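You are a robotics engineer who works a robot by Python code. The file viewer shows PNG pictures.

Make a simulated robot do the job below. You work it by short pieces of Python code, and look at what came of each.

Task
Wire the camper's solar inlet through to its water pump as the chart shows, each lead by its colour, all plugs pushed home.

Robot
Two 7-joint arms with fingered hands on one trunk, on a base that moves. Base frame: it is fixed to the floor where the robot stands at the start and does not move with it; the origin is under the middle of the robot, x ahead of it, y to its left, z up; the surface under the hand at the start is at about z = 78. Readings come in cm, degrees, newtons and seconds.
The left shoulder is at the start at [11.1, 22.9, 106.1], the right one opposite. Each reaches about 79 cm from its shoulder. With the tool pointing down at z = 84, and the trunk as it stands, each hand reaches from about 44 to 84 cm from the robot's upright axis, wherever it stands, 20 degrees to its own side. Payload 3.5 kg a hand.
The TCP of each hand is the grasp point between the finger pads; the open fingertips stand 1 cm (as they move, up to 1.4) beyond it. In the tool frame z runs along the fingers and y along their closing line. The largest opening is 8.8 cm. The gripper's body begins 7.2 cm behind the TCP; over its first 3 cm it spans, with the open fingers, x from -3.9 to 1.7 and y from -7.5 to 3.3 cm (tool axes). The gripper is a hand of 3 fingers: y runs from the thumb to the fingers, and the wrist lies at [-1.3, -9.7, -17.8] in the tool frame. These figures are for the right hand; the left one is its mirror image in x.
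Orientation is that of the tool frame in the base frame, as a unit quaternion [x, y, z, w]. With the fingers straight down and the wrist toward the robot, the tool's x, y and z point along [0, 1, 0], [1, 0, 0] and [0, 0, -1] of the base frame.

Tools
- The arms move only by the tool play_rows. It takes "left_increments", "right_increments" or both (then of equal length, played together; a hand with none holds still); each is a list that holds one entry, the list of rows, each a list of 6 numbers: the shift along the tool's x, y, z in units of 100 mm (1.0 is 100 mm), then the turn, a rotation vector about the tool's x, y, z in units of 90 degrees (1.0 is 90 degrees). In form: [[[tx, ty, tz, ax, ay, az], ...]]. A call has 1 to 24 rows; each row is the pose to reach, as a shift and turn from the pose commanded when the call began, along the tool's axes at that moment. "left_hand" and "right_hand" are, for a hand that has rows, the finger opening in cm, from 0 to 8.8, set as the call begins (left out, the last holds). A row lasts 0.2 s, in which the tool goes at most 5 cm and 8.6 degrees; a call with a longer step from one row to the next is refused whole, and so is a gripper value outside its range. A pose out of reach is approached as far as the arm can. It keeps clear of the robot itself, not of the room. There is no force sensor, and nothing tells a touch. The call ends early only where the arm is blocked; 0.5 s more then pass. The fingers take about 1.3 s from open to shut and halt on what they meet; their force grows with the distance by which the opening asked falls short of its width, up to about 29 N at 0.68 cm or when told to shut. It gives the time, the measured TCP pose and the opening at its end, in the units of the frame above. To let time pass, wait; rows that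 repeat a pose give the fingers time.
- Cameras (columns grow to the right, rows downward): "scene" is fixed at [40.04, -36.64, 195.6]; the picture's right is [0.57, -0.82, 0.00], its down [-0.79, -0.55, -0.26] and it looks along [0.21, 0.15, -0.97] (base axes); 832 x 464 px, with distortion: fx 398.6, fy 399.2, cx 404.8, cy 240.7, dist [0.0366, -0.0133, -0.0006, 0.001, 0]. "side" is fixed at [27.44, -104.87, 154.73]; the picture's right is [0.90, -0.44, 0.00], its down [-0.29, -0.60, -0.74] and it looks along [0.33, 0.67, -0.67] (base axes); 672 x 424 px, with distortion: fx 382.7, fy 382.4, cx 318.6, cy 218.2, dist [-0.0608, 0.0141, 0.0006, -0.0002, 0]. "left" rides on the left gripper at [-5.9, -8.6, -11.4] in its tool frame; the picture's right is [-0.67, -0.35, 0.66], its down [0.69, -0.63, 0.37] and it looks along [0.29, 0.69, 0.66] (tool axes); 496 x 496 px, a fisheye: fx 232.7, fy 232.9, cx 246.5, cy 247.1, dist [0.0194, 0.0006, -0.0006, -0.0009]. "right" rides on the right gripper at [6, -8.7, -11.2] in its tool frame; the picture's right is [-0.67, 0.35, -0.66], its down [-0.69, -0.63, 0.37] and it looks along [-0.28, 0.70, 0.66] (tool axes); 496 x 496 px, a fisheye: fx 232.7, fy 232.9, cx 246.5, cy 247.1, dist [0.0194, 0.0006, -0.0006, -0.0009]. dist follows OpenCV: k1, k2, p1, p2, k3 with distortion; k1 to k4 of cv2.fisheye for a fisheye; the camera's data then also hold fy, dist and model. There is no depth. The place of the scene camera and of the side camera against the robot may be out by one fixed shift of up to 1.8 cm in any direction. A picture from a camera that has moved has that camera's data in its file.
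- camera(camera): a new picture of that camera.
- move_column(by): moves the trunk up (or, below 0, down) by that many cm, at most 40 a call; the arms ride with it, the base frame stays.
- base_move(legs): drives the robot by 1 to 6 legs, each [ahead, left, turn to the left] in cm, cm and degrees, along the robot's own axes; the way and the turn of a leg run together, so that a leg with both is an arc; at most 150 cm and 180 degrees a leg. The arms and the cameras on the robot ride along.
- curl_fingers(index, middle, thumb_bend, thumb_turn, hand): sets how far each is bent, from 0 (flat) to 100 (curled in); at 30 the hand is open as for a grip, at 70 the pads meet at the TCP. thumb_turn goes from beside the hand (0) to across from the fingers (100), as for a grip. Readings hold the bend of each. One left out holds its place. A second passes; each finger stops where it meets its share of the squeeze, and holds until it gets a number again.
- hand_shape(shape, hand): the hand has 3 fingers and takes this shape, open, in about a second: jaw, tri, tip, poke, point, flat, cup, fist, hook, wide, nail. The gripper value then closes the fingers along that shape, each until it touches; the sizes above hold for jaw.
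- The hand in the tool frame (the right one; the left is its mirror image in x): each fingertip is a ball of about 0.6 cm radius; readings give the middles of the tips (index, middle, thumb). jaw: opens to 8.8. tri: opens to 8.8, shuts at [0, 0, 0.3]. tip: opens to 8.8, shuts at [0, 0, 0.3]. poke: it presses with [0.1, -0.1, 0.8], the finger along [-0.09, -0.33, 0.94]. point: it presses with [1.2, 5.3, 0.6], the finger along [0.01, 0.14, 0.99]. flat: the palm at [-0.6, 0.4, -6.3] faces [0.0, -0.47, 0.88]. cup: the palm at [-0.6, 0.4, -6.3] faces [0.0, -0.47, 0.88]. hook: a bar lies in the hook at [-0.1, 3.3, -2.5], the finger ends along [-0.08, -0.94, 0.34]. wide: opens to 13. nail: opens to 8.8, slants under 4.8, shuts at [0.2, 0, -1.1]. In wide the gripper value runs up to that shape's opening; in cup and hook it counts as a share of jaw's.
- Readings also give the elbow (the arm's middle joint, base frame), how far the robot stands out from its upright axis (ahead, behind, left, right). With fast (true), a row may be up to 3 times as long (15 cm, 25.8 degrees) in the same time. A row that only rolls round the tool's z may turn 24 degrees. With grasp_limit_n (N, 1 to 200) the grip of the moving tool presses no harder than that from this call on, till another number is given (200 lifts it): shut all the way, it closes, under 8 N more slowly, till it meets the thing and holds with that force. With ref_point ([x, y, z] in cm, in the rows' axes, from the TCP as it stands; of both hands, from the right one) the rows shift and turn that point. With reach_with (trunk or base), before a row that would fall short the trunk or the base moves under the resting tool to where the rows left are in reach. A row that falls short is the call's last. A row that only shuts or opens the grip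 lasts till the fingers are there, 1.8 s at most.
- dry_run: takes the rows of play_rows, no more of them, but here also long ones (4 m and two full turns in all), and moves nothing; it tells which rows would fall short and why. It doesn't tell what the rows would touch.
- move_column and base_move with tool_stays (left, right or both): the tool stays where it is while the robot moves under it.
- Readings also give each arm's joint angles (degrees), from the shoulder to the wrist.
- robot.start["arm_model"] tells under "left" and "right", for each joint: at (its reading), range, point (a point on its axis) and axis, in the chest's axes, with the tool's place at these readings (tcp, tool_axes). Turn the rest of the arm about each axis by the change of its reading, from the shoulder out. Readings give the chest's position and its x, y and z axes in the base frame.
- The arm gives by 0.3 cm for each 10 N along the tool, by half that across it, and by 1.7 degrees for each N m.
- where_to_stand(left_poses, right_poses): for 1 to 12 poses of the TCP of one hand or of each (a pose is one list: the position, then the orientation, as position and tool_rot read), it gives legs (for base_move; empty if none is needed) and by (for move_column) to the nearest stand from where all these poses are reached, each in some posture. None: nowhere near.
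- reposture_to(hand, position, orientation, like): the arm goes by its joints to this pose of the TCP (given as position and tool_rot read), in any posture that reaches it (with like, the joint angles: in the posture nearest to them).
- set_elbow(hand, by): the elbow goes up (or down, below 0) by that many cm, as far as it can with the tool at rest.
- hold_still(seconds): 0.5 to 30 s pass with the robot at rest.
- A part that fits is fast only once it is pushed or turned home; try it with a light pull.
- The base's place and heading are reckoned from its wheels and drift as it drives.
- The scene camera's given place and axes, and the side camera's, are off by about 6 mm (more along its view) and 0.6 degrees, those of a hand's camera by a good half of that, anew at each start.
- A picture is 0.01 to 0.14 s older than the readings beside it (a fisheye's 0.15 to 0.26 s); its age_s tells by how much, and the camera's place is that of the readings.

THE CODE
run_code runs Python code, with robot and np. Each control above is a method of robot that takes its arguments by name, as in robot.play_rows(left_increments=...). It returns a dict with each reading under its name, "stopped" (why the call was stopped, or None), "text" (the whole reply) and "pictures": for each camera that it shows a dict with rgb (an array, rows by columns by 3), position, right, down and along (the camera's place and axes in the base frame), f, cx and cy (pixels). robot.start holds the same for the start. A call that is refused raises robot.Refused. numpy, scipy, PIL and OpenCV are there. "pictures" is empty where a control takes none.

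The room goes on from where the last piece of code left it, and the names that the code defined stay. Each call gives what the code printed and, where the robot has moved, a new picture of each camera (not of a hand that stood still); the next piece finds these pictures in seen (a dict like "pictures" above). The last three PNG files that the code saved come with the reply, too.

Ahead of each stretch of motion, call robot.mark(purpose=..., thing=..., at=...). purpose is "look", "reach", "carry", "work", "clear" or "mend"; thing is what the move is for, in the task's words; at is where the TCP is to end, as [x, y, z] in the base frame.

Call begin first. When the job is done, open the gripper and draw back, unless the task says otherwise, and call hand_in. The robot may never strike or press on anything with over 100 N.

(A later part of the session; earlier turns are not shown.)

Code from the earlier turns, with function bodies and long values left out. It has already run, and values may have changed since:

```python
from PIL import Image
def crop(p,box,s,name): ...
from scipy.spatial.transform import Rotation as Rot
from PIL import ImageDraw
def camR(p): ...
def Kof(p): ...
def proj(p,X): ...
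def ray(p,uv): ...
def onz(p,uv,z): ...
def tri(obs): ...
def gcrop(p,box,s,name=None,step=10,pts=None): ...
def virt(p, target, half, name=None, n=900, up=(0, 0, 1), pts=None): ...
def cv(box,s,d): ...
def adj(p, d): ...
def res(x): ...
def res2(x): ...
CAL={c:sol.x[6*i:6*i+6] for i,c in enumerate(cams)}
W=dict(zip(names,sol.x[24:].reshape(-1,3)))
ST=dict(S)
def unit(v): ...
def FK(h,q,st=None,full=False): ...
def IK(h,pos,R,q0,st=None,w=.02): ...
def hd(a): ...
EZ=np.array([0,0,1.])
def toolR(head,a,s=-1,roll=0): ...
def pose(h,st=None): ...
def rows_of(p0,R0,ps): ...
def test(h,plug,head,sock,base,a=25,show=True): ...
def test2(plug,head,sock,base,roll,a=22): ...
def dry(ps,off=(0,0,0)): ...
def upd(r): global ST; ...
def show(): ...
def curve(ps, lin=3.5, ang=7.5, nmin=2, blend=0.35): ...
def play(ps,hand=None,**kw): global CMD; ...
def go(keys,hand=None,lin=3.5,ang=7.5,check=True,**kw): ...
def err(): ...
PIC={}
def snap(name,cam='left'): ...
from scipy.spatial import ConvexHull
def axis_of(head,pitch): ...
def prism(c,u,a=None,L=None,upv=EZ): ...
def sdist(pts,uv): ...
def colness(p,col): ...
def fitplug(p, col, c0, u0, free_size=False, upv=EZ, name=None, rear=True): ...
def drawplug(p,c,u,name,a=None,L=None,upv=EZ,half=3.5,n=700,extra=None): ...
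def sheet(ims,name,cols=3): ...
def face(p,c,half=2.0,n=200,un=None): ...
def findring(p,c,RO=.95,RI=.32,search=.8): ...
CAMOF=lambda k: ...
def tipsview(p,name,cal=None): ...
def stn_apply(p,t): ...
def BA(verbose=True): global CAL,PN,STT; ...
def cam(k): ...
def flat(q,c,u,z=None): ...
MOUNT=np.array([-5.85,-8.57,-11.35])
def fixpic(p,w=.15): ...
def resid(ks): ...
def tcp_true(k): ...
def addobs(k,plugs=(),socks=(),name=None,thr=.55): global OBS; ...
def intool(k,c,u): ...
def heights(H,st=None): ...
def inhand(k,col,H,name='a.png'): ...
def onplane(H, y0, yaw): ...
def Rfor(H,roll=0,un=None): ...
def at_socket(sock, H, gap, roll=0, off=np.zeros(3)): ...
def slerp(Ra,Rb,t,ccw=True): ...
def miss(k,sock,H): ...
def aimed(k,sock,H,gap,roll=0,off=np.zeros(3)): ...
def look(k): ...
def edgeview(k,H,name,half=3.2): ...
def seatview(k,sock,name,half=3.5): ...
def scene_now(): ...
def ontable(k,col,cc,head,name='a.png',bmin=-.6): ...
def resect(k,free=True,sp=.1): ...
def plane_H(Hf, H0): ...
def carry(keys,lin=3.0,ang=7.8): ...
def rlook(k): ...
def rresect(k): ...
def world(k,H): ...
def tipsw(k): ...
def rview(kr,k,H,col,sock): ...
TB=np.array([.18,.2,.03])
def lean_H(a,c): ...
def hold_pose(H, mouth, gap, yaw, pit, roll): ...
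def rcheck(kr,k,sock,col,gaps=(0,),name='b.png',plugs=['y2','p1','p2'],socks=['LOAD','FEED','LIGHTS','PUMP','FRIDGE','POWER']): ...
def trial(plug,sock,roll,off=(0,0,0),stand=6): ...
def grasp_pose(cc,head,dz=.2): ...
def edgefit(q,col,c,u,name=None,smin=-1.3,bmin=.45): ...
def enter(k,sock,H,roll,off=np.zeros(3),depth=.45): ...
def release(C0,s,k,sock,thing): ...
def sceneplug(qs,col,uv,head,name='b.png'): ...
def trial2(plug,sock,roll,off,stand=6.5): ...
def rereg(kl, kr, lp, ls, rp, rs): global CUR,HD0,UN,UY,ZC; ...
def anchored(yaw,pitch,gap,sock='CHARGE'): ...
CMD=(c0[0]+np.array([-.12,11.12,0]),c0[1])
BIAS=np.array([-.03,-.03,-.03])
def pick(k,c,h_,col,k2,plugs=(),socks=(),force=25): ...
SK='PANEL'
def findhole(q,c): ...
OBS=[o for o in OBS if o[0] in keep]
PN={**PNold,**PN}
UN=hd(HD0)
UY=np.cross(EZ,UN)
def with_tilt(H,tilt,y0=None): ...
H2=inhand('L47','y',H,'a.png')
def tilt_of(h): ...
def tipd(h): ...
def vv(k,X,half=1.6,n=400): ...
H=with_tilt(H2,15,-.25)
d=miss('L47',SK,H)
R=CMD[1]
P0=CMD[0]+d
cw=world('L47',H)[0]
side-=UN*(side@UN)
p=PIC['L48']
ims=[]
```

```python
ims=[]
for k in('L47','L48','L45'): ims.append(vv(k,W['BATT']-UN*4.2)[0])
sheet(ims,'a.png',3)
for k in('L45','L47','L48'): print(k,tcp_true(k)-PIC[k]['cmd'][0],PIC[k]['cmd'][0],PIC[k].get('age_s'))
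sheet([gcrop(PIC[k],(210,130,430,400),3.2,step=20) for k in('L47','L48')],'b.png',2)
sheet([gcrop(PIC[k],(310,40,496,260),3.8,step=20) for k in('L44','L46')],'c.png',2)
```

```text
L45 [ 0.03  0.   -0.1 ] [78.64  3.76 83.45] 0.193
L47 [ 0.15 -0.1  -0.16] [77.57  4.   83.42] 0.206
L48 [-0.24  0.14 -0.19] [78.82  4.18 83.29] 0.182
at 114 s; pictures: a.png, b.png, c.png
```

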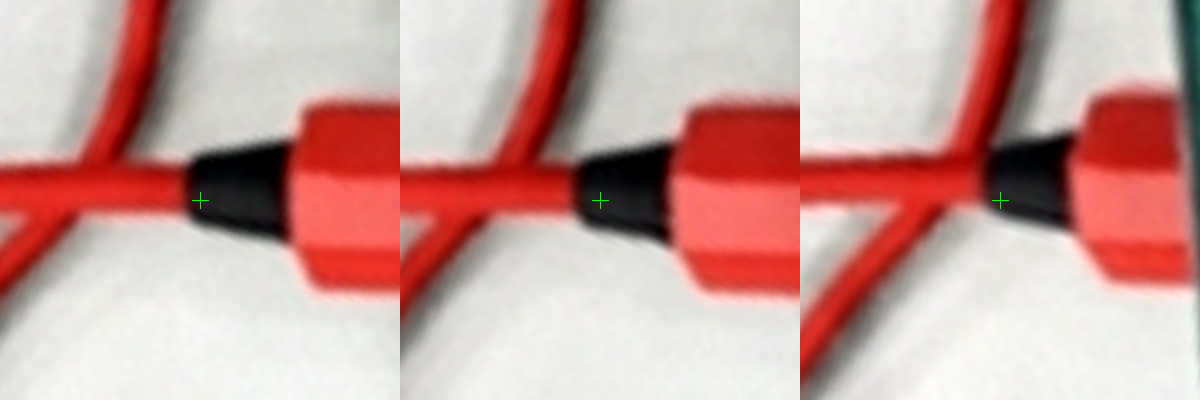

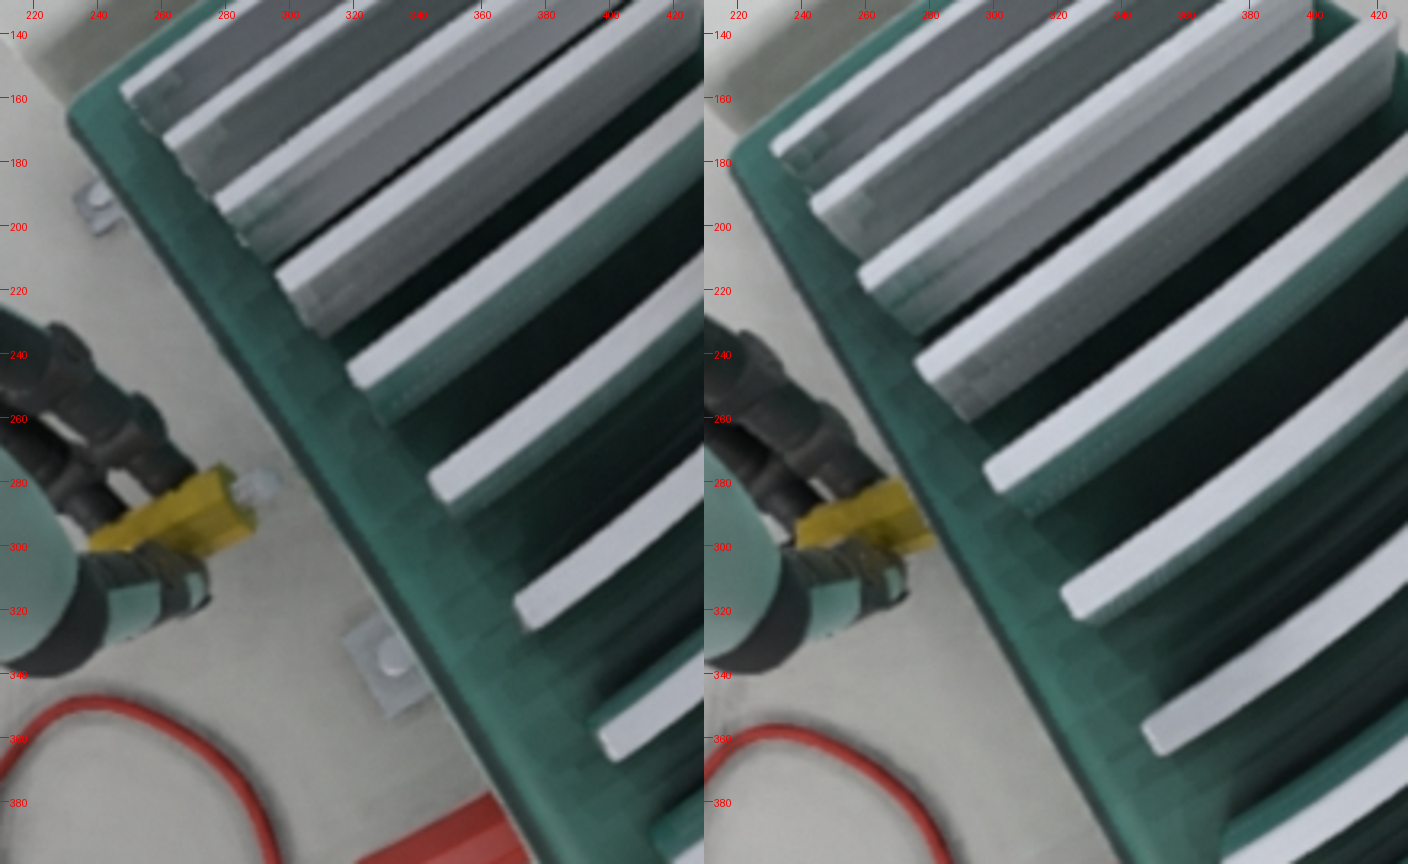

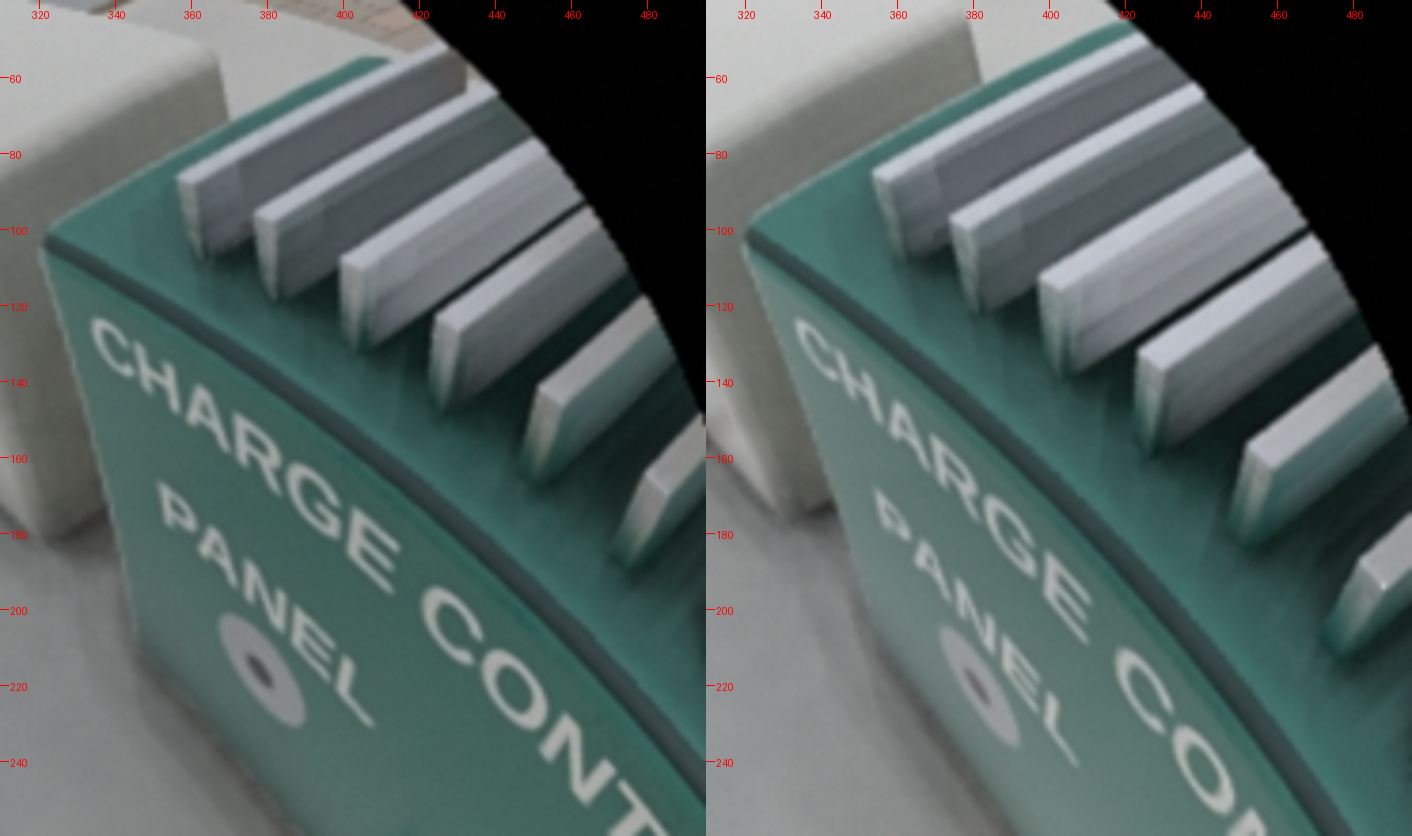

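```python
p=PIC['L48']; PN['L48']=np.r_[camR(p)@np.array([.055,-.06,-.015]),0,0,0]
def overlay(k,cus,X,half=2.6,n=600):
    q=cam(k); vq=virt(q,X,half,n=n,up=-np.cross(X-q['position'],UN)); im=vq['rgb'].astype(float); lo,hi=np.percentile(im,[1,90]); out=[]
    for c,u in cus:
        I=Image.fromarray(np.clip((im-lo)/(hi-lo)*255,0,255).astype(np.uint8)); d=ImageDraw.Draw(I); v=proj(vq,prism(c,u,.72)); h=ConvexHull(v).vertices
        d.line([tuple(v[i]) for i in list(h)+[h[0]]],fill=(0,255,0)); d.line([tuple(x) for x in proj(vq,[c+u*1.6,c+u*2.55])],fill=(0,255,255))
        x,y=proj(vq,W[SK])[0]; d.ellipse([x-3,y-3,x+3,y+3],fill=(255,0,0)); out.append(I)
    return out
ims=overlay('L47',[world('L47',H)],W[SK]-UN*3.2)+overlay('L48',[world('L48',H)]+[anchored(-11,3,g,SK) for g in(.95,.65)],W[SK]-UN*2.3)
sheet(ims,'a.png',2)
```

```text
at 114 s; pictures: a.png
```

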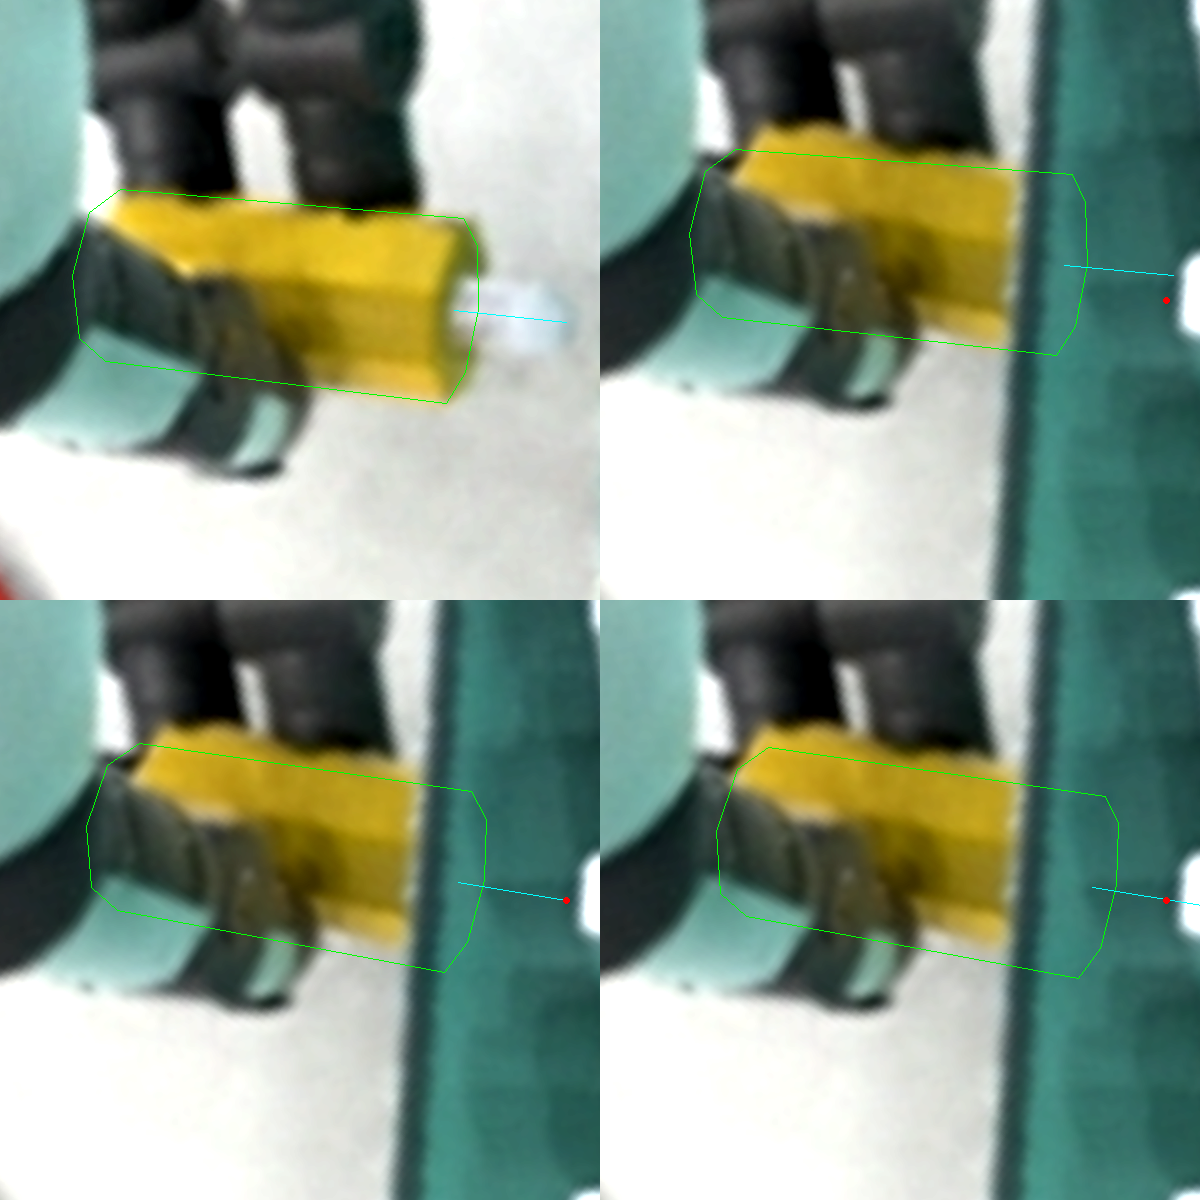

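```python
P1=CMD[0].copy(); R=CMD[1]
play([(P1-UY*a+UN*b+EZ*z,R) for a,b,z in((.12,.05,.02),(.24,.1,.04),(.36,.12,.06),(.45,.12,.08))]); show(); print(err(),ST['left_bend'])
def looktr(k):
    look(k); p=PIC[k]; PN[k]=np.r_[camR(p)@np.array([-.02,-.06,-.015]),0,0,0]; print('true-cmd',tcp_true(k)-CMD[0])
looktr('L49')
ims=overlay('L49',[anchored(-3,0,g,SK) for g in(.95,.65)],W[SK]-UN*2.3)+[vv(k,W['BATT']-UN*4.2,n=600)[0] for k in('L47','L49')]
sheet(ims,'a.png',2)
```

```text
t 115.0 pos [78.68, 4.13, 83.16] open 0.72 q [106.9, 49.1, -101.8, 50.1, 113.6, -95.3, 147.6] elbow [47.22, 4.25, 108.14] tips [[-0.43, 0.87, 0.29], [1.14, 0.91, 0.27], [0.22, -0.95, 0.2]]
(array([-0.23,  0.41, -0.21]), array([0.32, 0.11, 0.19])) [68.0, 67.0, 65.0, 100.0]
true-cmd [-0.24  0.37 -0.21]
at 115 s; pictures: scene, side, a.png
```

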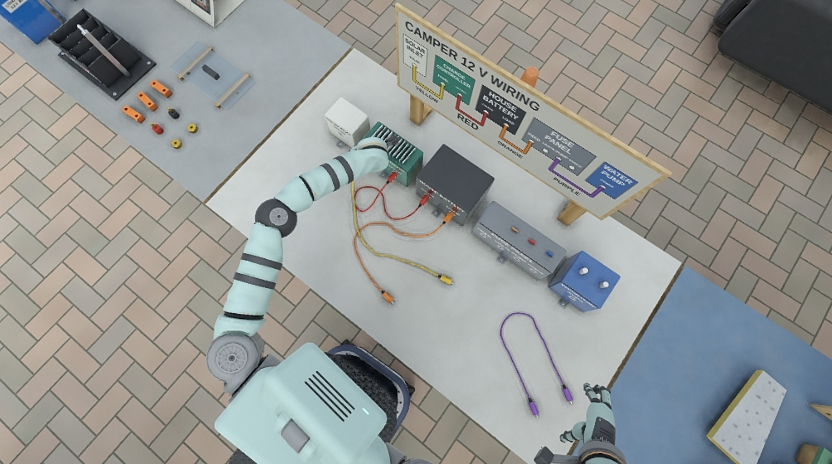

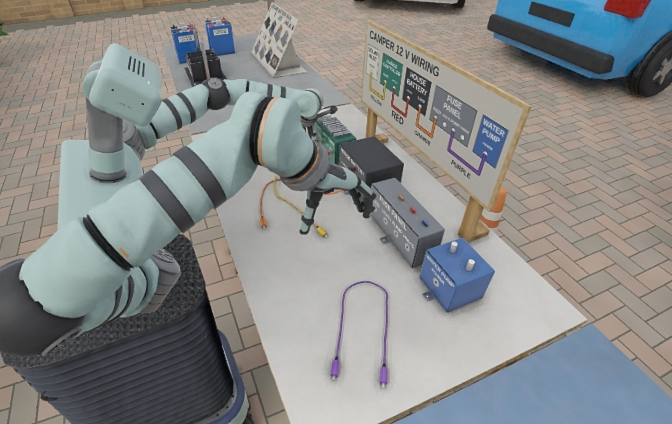

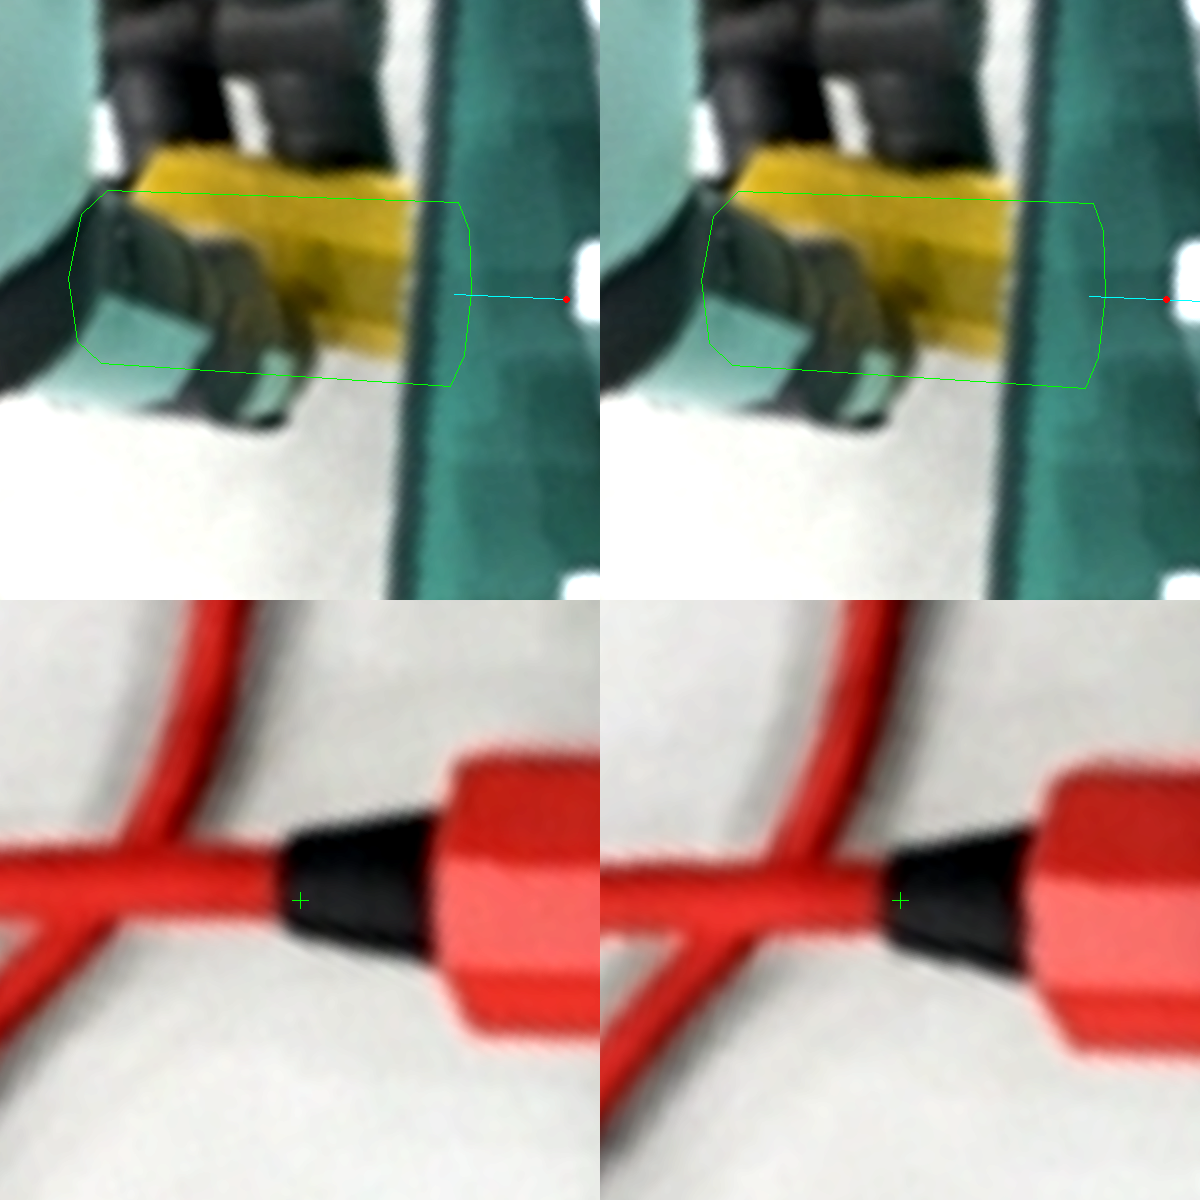

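```python
looktr('L50')
ims=[]
for k in('L43','L46','L47','L48','L49','L45'):
    im=PIC[k]['rgb'][255:330,222:312].astype(float); im=np.clip((im/170)**.7*255,0,255).astype(np.uint8)
    I=Image.fromarray(im).resize((630,525),Image.BICUBIC); d=ImageDraw.Draw(I); d.text((5,5),k,fill=(255,0,0))
    for x in range(0,630,70):
        for y in range(0,525,70): d.ellipse([x-1,y-1,x+1,y+1],fill=(0,255,0))
    ims.append(I)
sheet(ims,'a.png',3)
print(ST['text'])
Image.fromarray(PIC['L50']['rgb']).resize((992,992),Image.LANCZOS).save('b.png')
```

```text
true-cmd [-0.24  0.37 -0.21]
time: 115.0
left_position: [78.68, 4.13, 83.16]
left_tool_rot: [-0.003, 0.993, -0.086, 0.078]
left_opening: 0.72
left_shape: jaw
left_bend: [68.0, 67.0, 65.0, 100.0]
left_fingertips: [[-0.43, 0.87, 0.29], [1.14, 0.91, 0.27], [0.22, -0.95, 0.2]]
left_joint angles: [106.9, 49.1, -101.8, 50.1, 113.6, -95.3, 147.6]
left_elbow: [47.22, 4.25, 108.14]
right_position: [48.39, -67.34, 115.77]
right_tool_rot: [0.707, 0.707, -0.001, 0.0]
right_opening: 8.77
right_shape: jaw
right_bend: [30.0, 30.0, 30.0, 97.0]
right_fingertips: [[0.46, 4.87, 0.26], [-0.87, 4.96, 0.26], [-0.03, -5.04, 0.09]]
right_joint angles: [55.9, 142.2, -15.7, 106.8, 155.8, -81.0, 38.6]
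right_elbow: [11.78, -73.99, 124.14]
left joints allow a turn about the tool's z of: [90.0, -10.0]
trunk travel left (down, up): [-12.6, 32.8]
robot x, y, heading: [7.14, -29.32, -0.0]
stands out: [77.1, 23.8, 41.4, 51.5]
chest position: [12.79, -29.57, 103.79]
chest axes: [[0.9591, -0.0004, -0.2832], [0.0001, 1.0, -0.0011], [0.2832, 0.001, 0.9591]]
at 115 s; pictures: a.png, b.png
```

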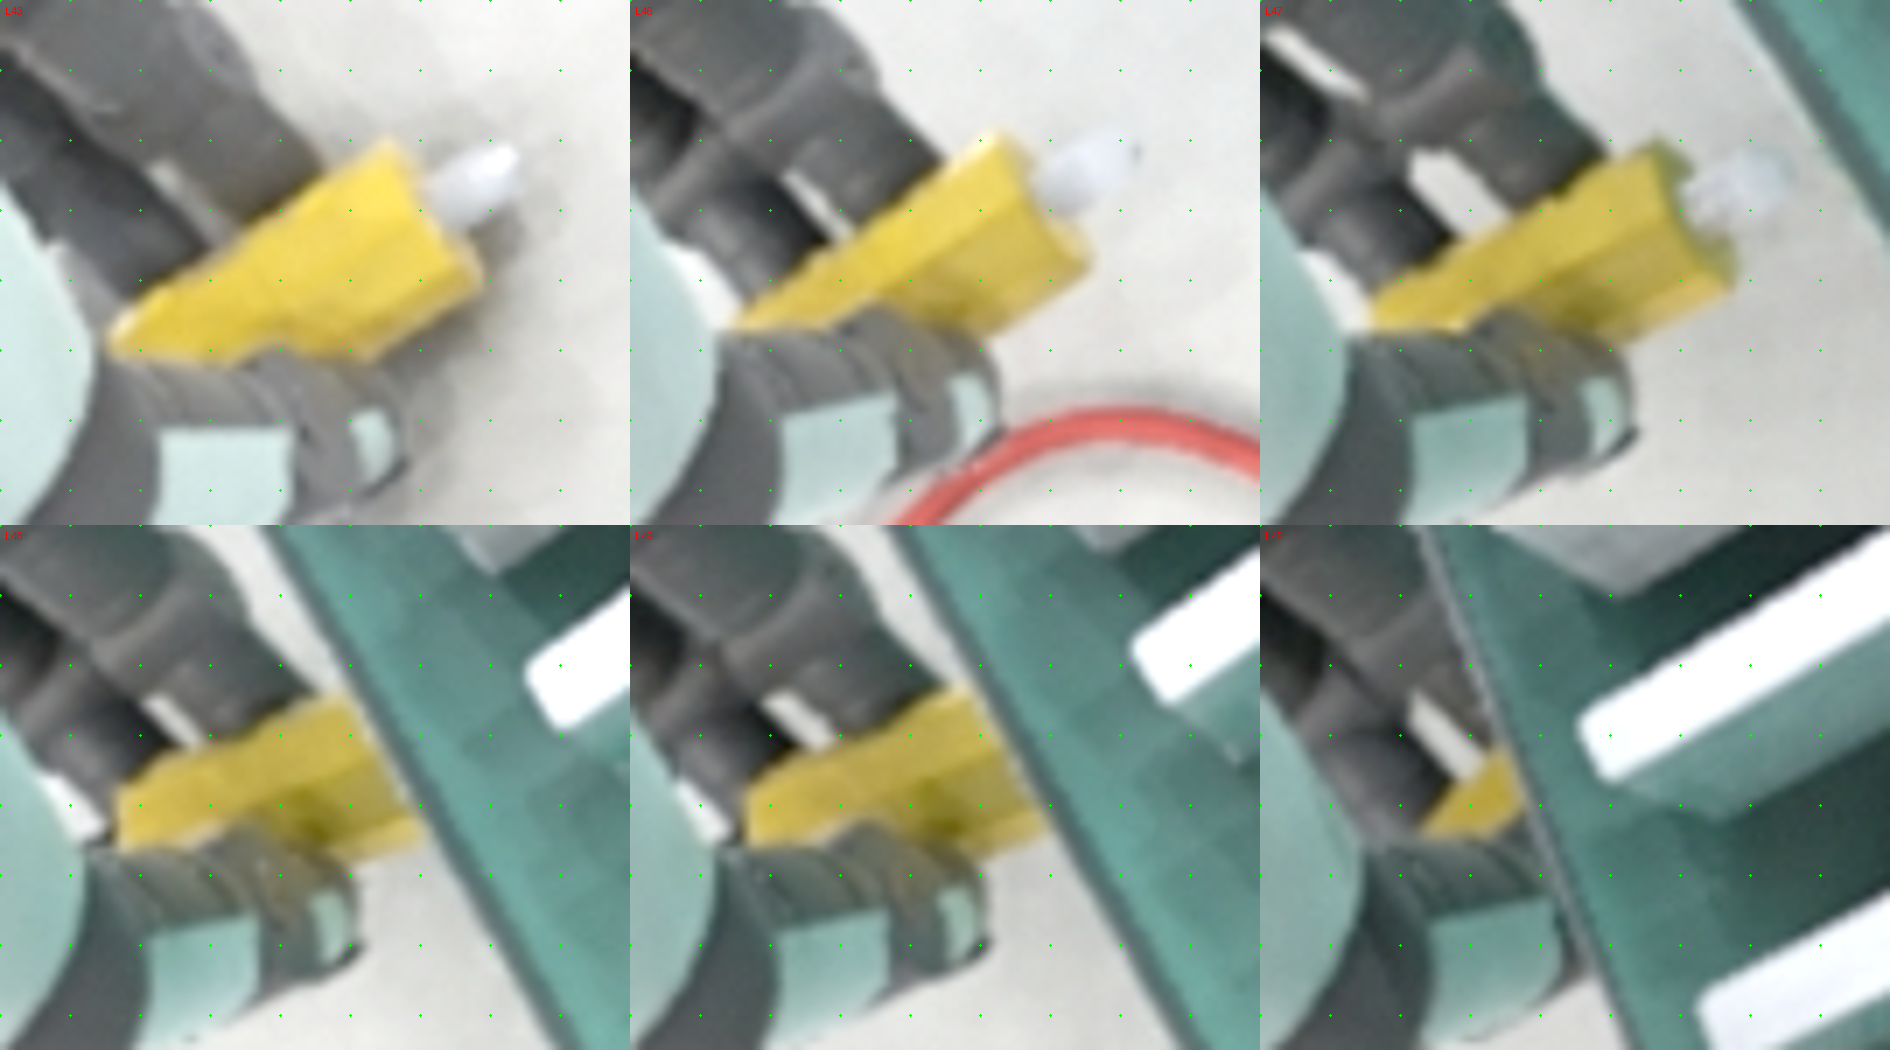

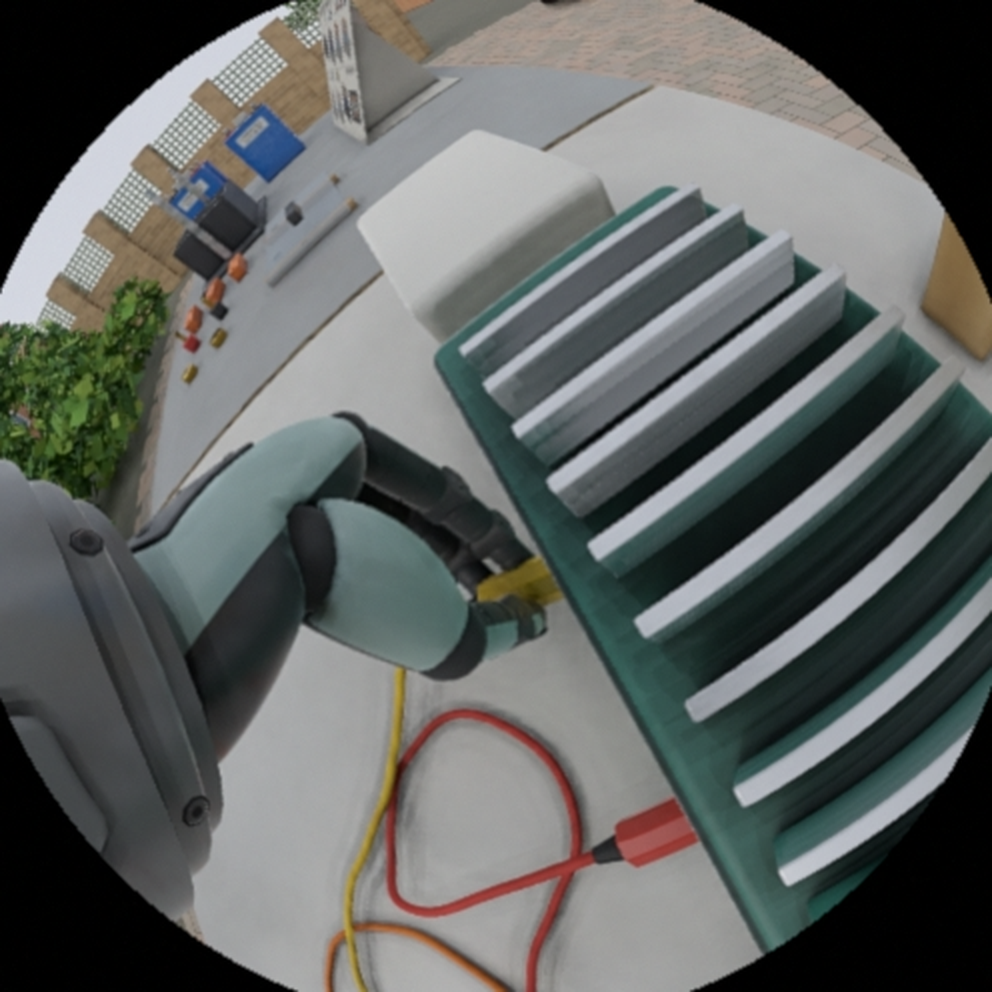

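```python
for k in PIC:
    p=PIC[k]
    if k.startswith('L') and 'cmd' in p and 'st' in p and int(k[1:])>=7:
        s=p['st']; e=np.array(s['left_position'])-p['cmd'][0]; er=np.degrees(Rot.from_matrix(Rot.from_quat(s['left_tool_rot']).as_matrix()@p['cmd'][1].T).as_rotvec())
        print(k,s['time'],p['cmd'][0].round(2),'err',e.round(2),er.round(1),'open',s['left_opening'],'j4',s['left_joint angles'][3])
```

```text
L10 22.9 [73.05 -3.8  83.4 ] err [0.05 0.07 0.12] [ 0.2 -0.2 -0.2] open 1.04 j4 86.2
L11 24.4 [77.19 -4.12 83.18] err [ 0.19  0.06 -0.04] [ 0.1 -0.3 -0. ] open 1.07 j4 72.5
L12 25.7 [78.29 -4.18 83.18] err [ 0.09 -0.1   0.13] [ 0.2 -0.3  0. ] open 1.05 j4 68.5
L13 26.8 [79.19 -4.23 83.18] err [-0.05 -0.02  0.1 ] [ 0.3 -0.2 -0.1] open 1.12 j4 64.7
L14 28.1 [79.59 -4.26 83.18] err [-0.44  0.03  0.19] [ 0.3 -0.1  0. ] open 0.89 j4 63.3
L15 29.0 [79.04 -4.22 83.18] err [ 0.2  -0.06  0.19] [ 0.2 -0.4  0.1] open 0.86 j4 65.3
L16 29.6 [78.74 -4.21 83.18] err [ 0.27 -0.11  0.14] [ 0.1 -0.4  0.1] open 0.87 j4 66.3
L17 32.7 [77.69 -4.15 87.18] err [ 0.1  -0.27  0.08] [ 0.3 -0.3 -0.1] open 3.1 j4 71.6
L18 37.9 [ 51.78 -11.9   80.26] err [ 0.04  0.22 -0.04] [-0.1  0.   0.1] open 3.1 j4 100.0
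L19 40.6 [ 51.73 -12.    79.11] err [0.14 0.16 0.11] [-0.  -0.2 -0.2] open 0.97 j4 100.0
L20 46.9 [ 72.25 -15.55  83.17] err [0.14 0.08 0.03] [-0.1 -0.  -0.2] open 0.84 j4 86.8
L21 48.8 [ 76.13 -15.75  83.29] err [ 0.18 -0.07  0.13] [ 0.2  0.1 -0.2] open 0.85 j4 85.8
L22 50.1 [ 77.47 -15.81  83.24] err [ 0.01 -0.02 -0.05] [ 0.  -0.1 -0.1] open 0.92 j4 81.6
L23 51.5 [ 78.57 -15.87  83.24] err [-0.09  0.2   0.32] [-0.1 -0.1 -0.2] open 0.44 j4 77.7
L24 52.5 [ 78.47 -15.87  83.24] err [ 0.1  -0.03  0.08] [ 0.1 -0.2 -0.1] open 3.0 j4 78.2
L25 55.5 [ 77.41 -16.14  82.85] err [ 0.15 -0.03 -0.08] [ 0.   0.  -0.1] open 1.34 j4 64.8
L26 57.2 [ 78.76 -16.22  82.85] err [-0.24  0.36  0.12] [ 0.2  0.2 -0.4] open 0.9 j4 58.7
L27 58.3 [ 77.81 -16.16  82.85] err [0.25 0.08 0.15] [ 0.2 -0.3 -0. ] open 0.89 j4 63.1
L28 61.4 [ 77.41 -16.14  82.85] err [0.12 0.04 0.01] [ 0.1  0.  -0.1] open 2.95 j4 64.5
L29 63.0 [ 77.47 -16.28  82.79] err [0.02 0.02 0.12] [ 0.2 -0.3 -0.1] open 2.96 j4 67.7
L30 66.0 [ 77.53 -16.22  83.02] err [ 0.09 -0.   -0.02] [ 0.1 -0.3  0. ] open 0.65 j4 56.6
L31 67.3 [ 78.58 -16.28  82.97] err [-0.24  0.09  0.03] [ 0.2 -0.  -0.1] open 0.63 j4 53.1
L32 68.0 [ 78.83 -16.29  82.97] err [-0.36  0.1   0.15] [0.1 0.2 0. ] open 0.59 j4 52.0
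L33 69.0 [ 78.03 -16.25  82.97] err [ 0.2  -0.06  0.11] [ 0.1 -0.2 -0. ] open 0.58 j4 55.4
L34 71.7 [ 74.63 -14.69  86.68] err [ 0.13 -0.12  0.04] [ 0.1 -0.3 -0. ] open 3.19 j4 71.1
L35 74.8 [67.96  4.13 80.26] err [ 0.17 -0.05  0.07] [ 0.2 -0.2 -0.2] open 3.19 j4 97.5
L36 77.5 [68.05  4.07 79.05] err [0.09 0.06 0.09] [ 0.2 -0.3  0.1] open 0.71 j4 96.5
L37 82.1 [ 70.3  -24.79  83.14] err [ 0.02 -0.02  0.04] [ 0.2 -0.3 -0.1] open 0.71 j4 84.1
L38 84.2 [ 77.2  -25.07  83.25] err [0.04 0.1  0.1 ] [ 0.   0.  -0.2] open 0.73 j4 56.4
L39 85.6 [ 78.3  -25.14  83.22] err [-0.24 -0.01 -0.04] [ 0.1  0.3 -0.1] open 0.7 j4 50.8
L40 86.4 [ 77.55 -25.09  83.22] err [ 0.38 -0.04 -0.02] [ 0.  -0.1  0.1] open 0.7 j4 54.0
L41 88.7 [ 74.5  -23.28  86.79] err [0.07 0.09 0.09] [ 0.  -0.1 -0. ] open 2.96 j4 69.8
L42 94.8 [ 53.6  -34.91  89.96] err [-0.08 -0.09 -0.13] [ 0.1 -0.  -0.1] open 2.96 j4 113.7
L43 98.3 [ 51.68 -35.06  79.11] err [ 0.09 -0.22  0.05] [-0.2 -0.2 -0.2] open 0.99 j4 111.2
L44 104.7 [71.95  4.22 83.25] err [ 0.22  0.06 -0.08] [-0.  -0.3 -0.2] open 0.75 j4 80.4
L45 107.1 [78.64  3.76 83.45] err [ 0.1   0.03 -0.19] [ 0.3  0.1 -0.2] open 0.76 j4 38.1
L46 108.6 [72.23  4.13 83.45] err [ 0.11 -0.11 -0.17] [ 0.2 -0.  -0.3] open 0.75 j4 72.7
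L47 111.2 [77.57  4.   83.42] err [ 0.18 -0.04 -0.13] [ 0.  -0.1 -0.2] open 0.63 j4 56.9
L48 113.7 [78.82  4.18 83.29] err [-0.22  0.19 -0.16] [0.1 0.1 0.1] open 0.73 j4 50.4
L49 115.0 [78.91  3.72 83.37] err [-0.23  0.41 -0.21] [0.3 0.1 0.2] open 0.72 j4 50.1
L50 115.0 [78.91  3.72 83.37] err [-0.23  0.41 -0.21] [0.3 0.1 0.2] open 0.72 j4 50.1
at 115 s; pictures: none, as the robot has not moved
```

```python
ims=[]
for k,dy in(('L47',0),('L48',0),('L49',.08)):
    p=PIC[k]
    if k=='L49': PN[k]=np.r_[camR(p)@np.array([-.02,-.06+dy,-.015]),0,0,0]
    q=cam(k); X=W[SK]-UN*2.0; vq=virt(q,X,3.0,n=900,up=-np.cross(X-q['position'],UN))
    im=np.clip((vq['rgb'].astype(float)/170)**.7*255,0,255).astype(np.uint8); I=Image.fromarray(im); d=ImageDraw.Draw(I)
    x,y=proj(vq,W[SK])[0]; d.ellipse([x-3,y-3,x+3,y+3],fill=(255,0,0)); print(k,x,y)
    for yy in range(250,651,50): d.text((0,yy-5),str(yy),fill=(255,0,0))
    for xx in range(50,900,50):
        d.text((xx-8,205),str(xx),fill=(255,0,0))
        for yy in range(250,651,50): d.point([xx,yy],fill=(0,0,255)); d.point([xx+1,yy],fill=(0,0,255))
    ims.append(I.crop((0,200,900,700)))
    m=colness(vq,'y'); 
    for xx in range(150,620,30):
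        col=m[200:700,xx-3:xx+4].mean(1); ref=np.percentile(col[col>15],60) if (col>15).sum()>40 else None
        if ref: 
            i=np.where(col>ref*.5)[0]; print(xx,i[0]+200,i[-1]+200,end=' | ')
    print()
J=Image.new('RGB',(900,1500)); [J.paste(I,(0,500*i)) for i,I in enumerate(ims)]; J.save('a.png')
```

```text
L47 752.4993455107347 449.99999999999994
150 323 414 | 180 318 416 | 210 321 431 | 240 325 485 | 270 330 512 | 300 332 550 | 330 334 557 | 360 337 565 | 390 333 570 | 420 340 575 | 450 348 580 | 480 348 570 | 
L48 750.8037561573362 449.9999999999999
210 248 309 | 240 228 318 | 270 227 332 | 300 225 338 | 330 232 346 | 360 240 363 | 390 250 423 | 420 257 452 | 450 257 480 | 480 267 493 | 510 270 504 | 540 274 501 | 
L49 750.6752957496653 450.0
210 257 323 | 240 242 334 | 270 240 346 | 300 241 351 | 330 251 358 | 360 256 394 | 390 266 434 | 420 272 467 | 450 273 494 | 480 270 503 | 510 274 511 | 540 279 496 |
at 115 s; pictures: a.png
```

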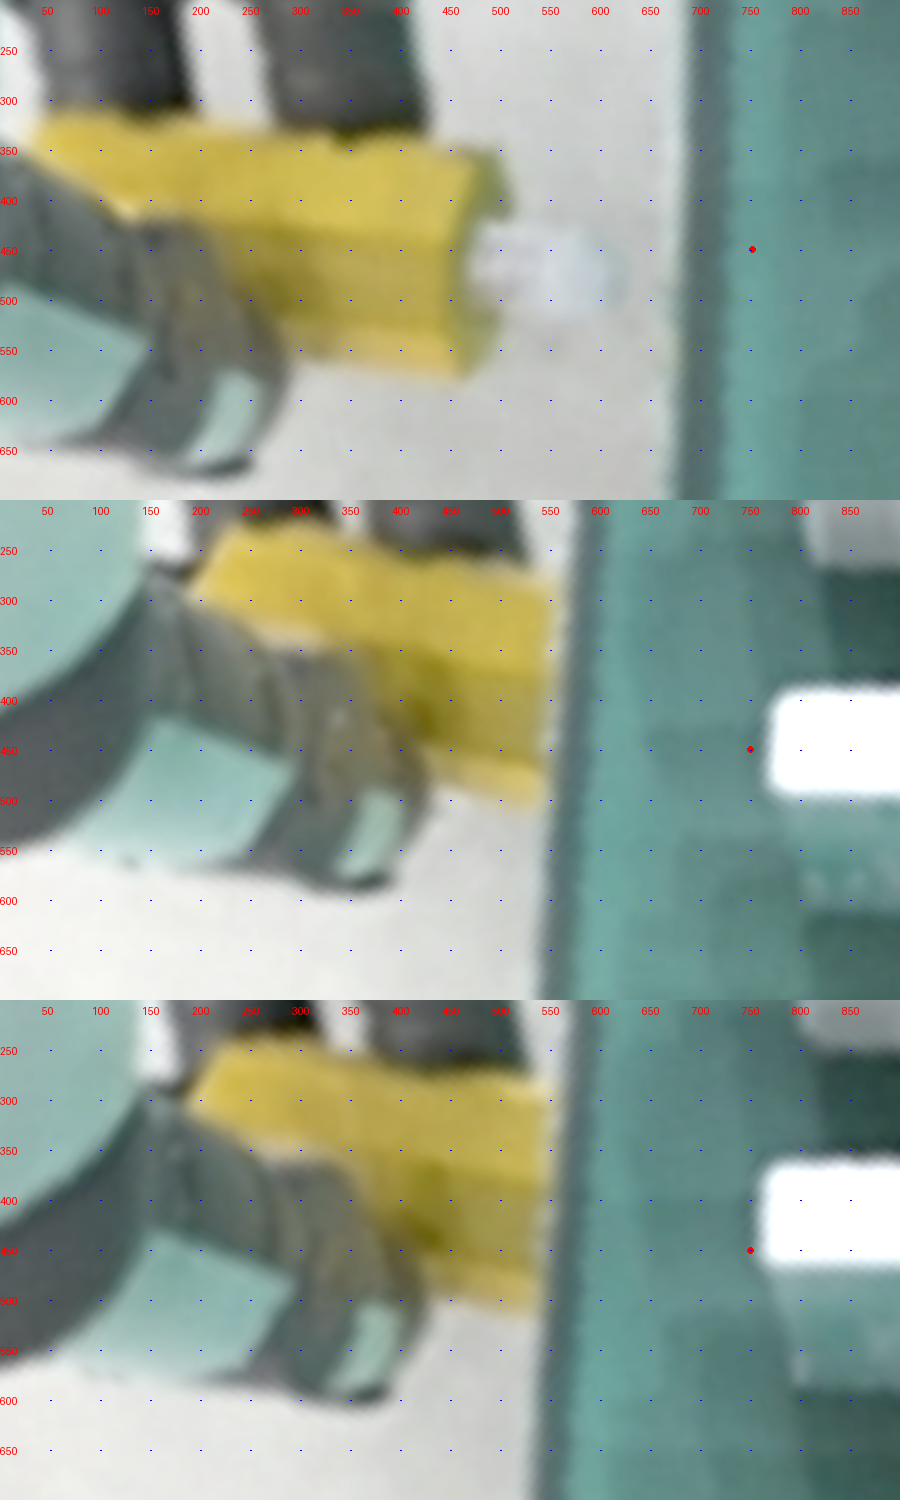

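```python
def rawcam(k):
    p=PIC[k]; return adj(p,CAL['left'])
for k,col in(('L13','r'),('L14','r'),('L15','r'),('L16','r'),('L31','r'),('L32','r'),('L33','r'),('L38','o'),('L39','o'),('L40','o')):
    p=PIC[k]; q=rawcam(k); t=p['position']-p['Rt']@MOUNT; R_=p['Rt']; T=np.array(p['st']['left_fingertips']); mid=(T[:2,1].mean()+T[2,1])/2
    try:
        c,u,w=edgefit(q,col,t+R_@np.array([0.1,mid,.3]),unit([1,-.058,0]))
        # slide along the rays to the socket's height
        f=lambda X:q['position']+(X-q['position'])*(83.03-q['position'][2])/(X[2]-q['position'][2])
        a,b=f(c+u*1.5),f(c); h=R_.T@(b-t); uu=R_.T@unit(a-b); h0=h+uu*(0.1-h[0])/uu[0]
        print(k,'axis at x=.1',h0.round(2),'mid',round(mid,2),'y0-mid %.2f'%(h0[1]-mid),'tip z',T[:,2],'w',round(w,3),'yaw',np.degrees(np.arcsin(uu[1])).round(1),'slope',np.degrees(np.arctan((T[0,1]-T[1,1])/(T[1,0]-T[0,0]))).round(1),p['st']['left_bend'],'open',p['st']['left_opening'])
    except Exception as e: print(k,e)
print([ (k,(tcp_true(k)-(PIC[k]['position']-PIC[k]['Rt']@MOUNT)).round(2)) for k in('L10','L17','L20','L29','L34','L37','L41','L44','L46')])
```

```text
L13 axis at x=.1 [ 0.1  -0.28  0.25] mid -0.2 y0-mid -0.08 tip z [0.2  0.21 0.18] w 0.727 yaw -3.9 slope -4.4 [69.0, 68.0, 63.0, 100.0] open 1.12
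L14 axis at x=.1 [ 0.1  -0.3   0.32] mid -0.2 y0-mid -0.10 tip z [0.39 0.21 0.25] w 0.726 yaw -4.2 slope -4.4 [70.0, 69.0, 63.0, 100.0] open 0.89
L15 axis at x=.1 [ 0.1  -0.27  0.3 ] mid -0.22 y0-mid -0.04 tip z [0.39 0.21 0.22] w 0.733 yaw -4.4 slope -4.4 [69.0, 68.0, 63.0, 100.0] open 0.86
L16 axis at x=.1 [ 0.1  -0.26  0.25] mid -0.25 y0-mid -0.01 tip z [0.39 0.21 0.2 ] w 0.737 yaw -1.7 slope -4.4 [69.0, 68.0, 63.0, 100.0] open 0.87
L31 too many indices for array: array is 1-dimensional, but 2 were indexed
L32 too many indices for array: array is 1-dimensional, but 2 were indexed
L33 too many indices for array: array is 1-dimensional, but 2 were indexed
L38 axis at x=.1 [ 0.1  -0.11  0.38] mid -0.1 y0-mid -0.01 tip z [0.26 0.32 0.25] w 0.733 yaw -6.4 slope -9.6 [67.0, 66.0, 65.0, 100.0] open 0.73
L39 too many indices for array: array is 1-dimensional, but 2 were indexed
L40 too many indices for array: array is 1-dimensional, but 2 were indexed
[('L10', array([ 0.04, -0.05,  0.03])), ('L17', array([0., 0., 0.])), ('L20', array([-0.  , -0.  ,  0.02])), ('L29', array([ 0.02,  0.02, -0.04])), ('L34', array([-0.04,  0.09,  0.01])), ('L37', array([ 0.09,  0.03, -0.01])), ('L41', array([-0.  , -0.02, -0.03])), ('L44', array([-0.03, -0.03, -0.05])), ('L46', array([-0.06, -0.08,  0.03]))]
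at 115 s; pictures: none, as the robot has not moved
```

```python
P2=CMD[0].copy(); R=CMD[1]
play([(P2-UN*b-EZ*z,R) for b,z in((.05,.12),(.12,.22),(.2,.24),(.2,.2))]); show(); print(err(),ST['left_bend'])
looktr('L51')
def strip(k,half=3.0):
    q=cam(k); X=W[SK]-UN*2.0; vq=virt(q,X,half,n=900,up=-np.cross(X-q['position'],UN))
    im=np.clip((vq['rgb'].astype(float)/170)**.7*255,0,255).astype(np.uint8); I=Image.fromarray(im); d=ImageDraw.Draw(I)
    x,y=proj(vq,W[SK])[0]; d.ellipse([x-3,y-3,x+3,y+3],fill=(255,0,0))
    for yy in range(250,651,50): d.text((0,yy-5),str(yy),fill=(255,0,0))
    for xx in range(50,900,50):
        d.text((xx-8,205),str(xx),fill=(255,0,0))
        for yy in range(250,651,50): d.point([xx,yy],fill=(0,0,255)); d.point([xx+1,yy],fill=(0,0,255))
    return I.crop((0,200,900,700))
def strips(ks,name='a.png'):
    J=Image.new('RGB',(900,500*len(ks))); [J.paste(strip(k),(0,500*i)) for i,k in enumerate(ks)]; J.save(name)
strips(['L49','L51'])
sheet([vv(k,W['BATT']-UN*4.2,n=400)[0] for k in('L47','L51')],'b.png',2)
```

```text
t 116.0 pos [78.64, 4.0, 82.86] open 0.71 q [106.8, 49.3, -101.9, 51.0, 113.3, -94.9, 148.3] elbow [47.39, 4.46, 107.82] tips [[-0.43, 0.87, 0.29], [1.14, 0.91, 0.27], [0.15, -1.01, 0.22]]
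(array([-0.07,  0.26, -0.31]), array([ 0.32, -0.12,  0.21])) [68.0, 67.0, 65.0, 100.0]
true-cmd [-0.07  0.2  -0.31]
at 116 s; pictures: scene, side, a.png, b.png
```

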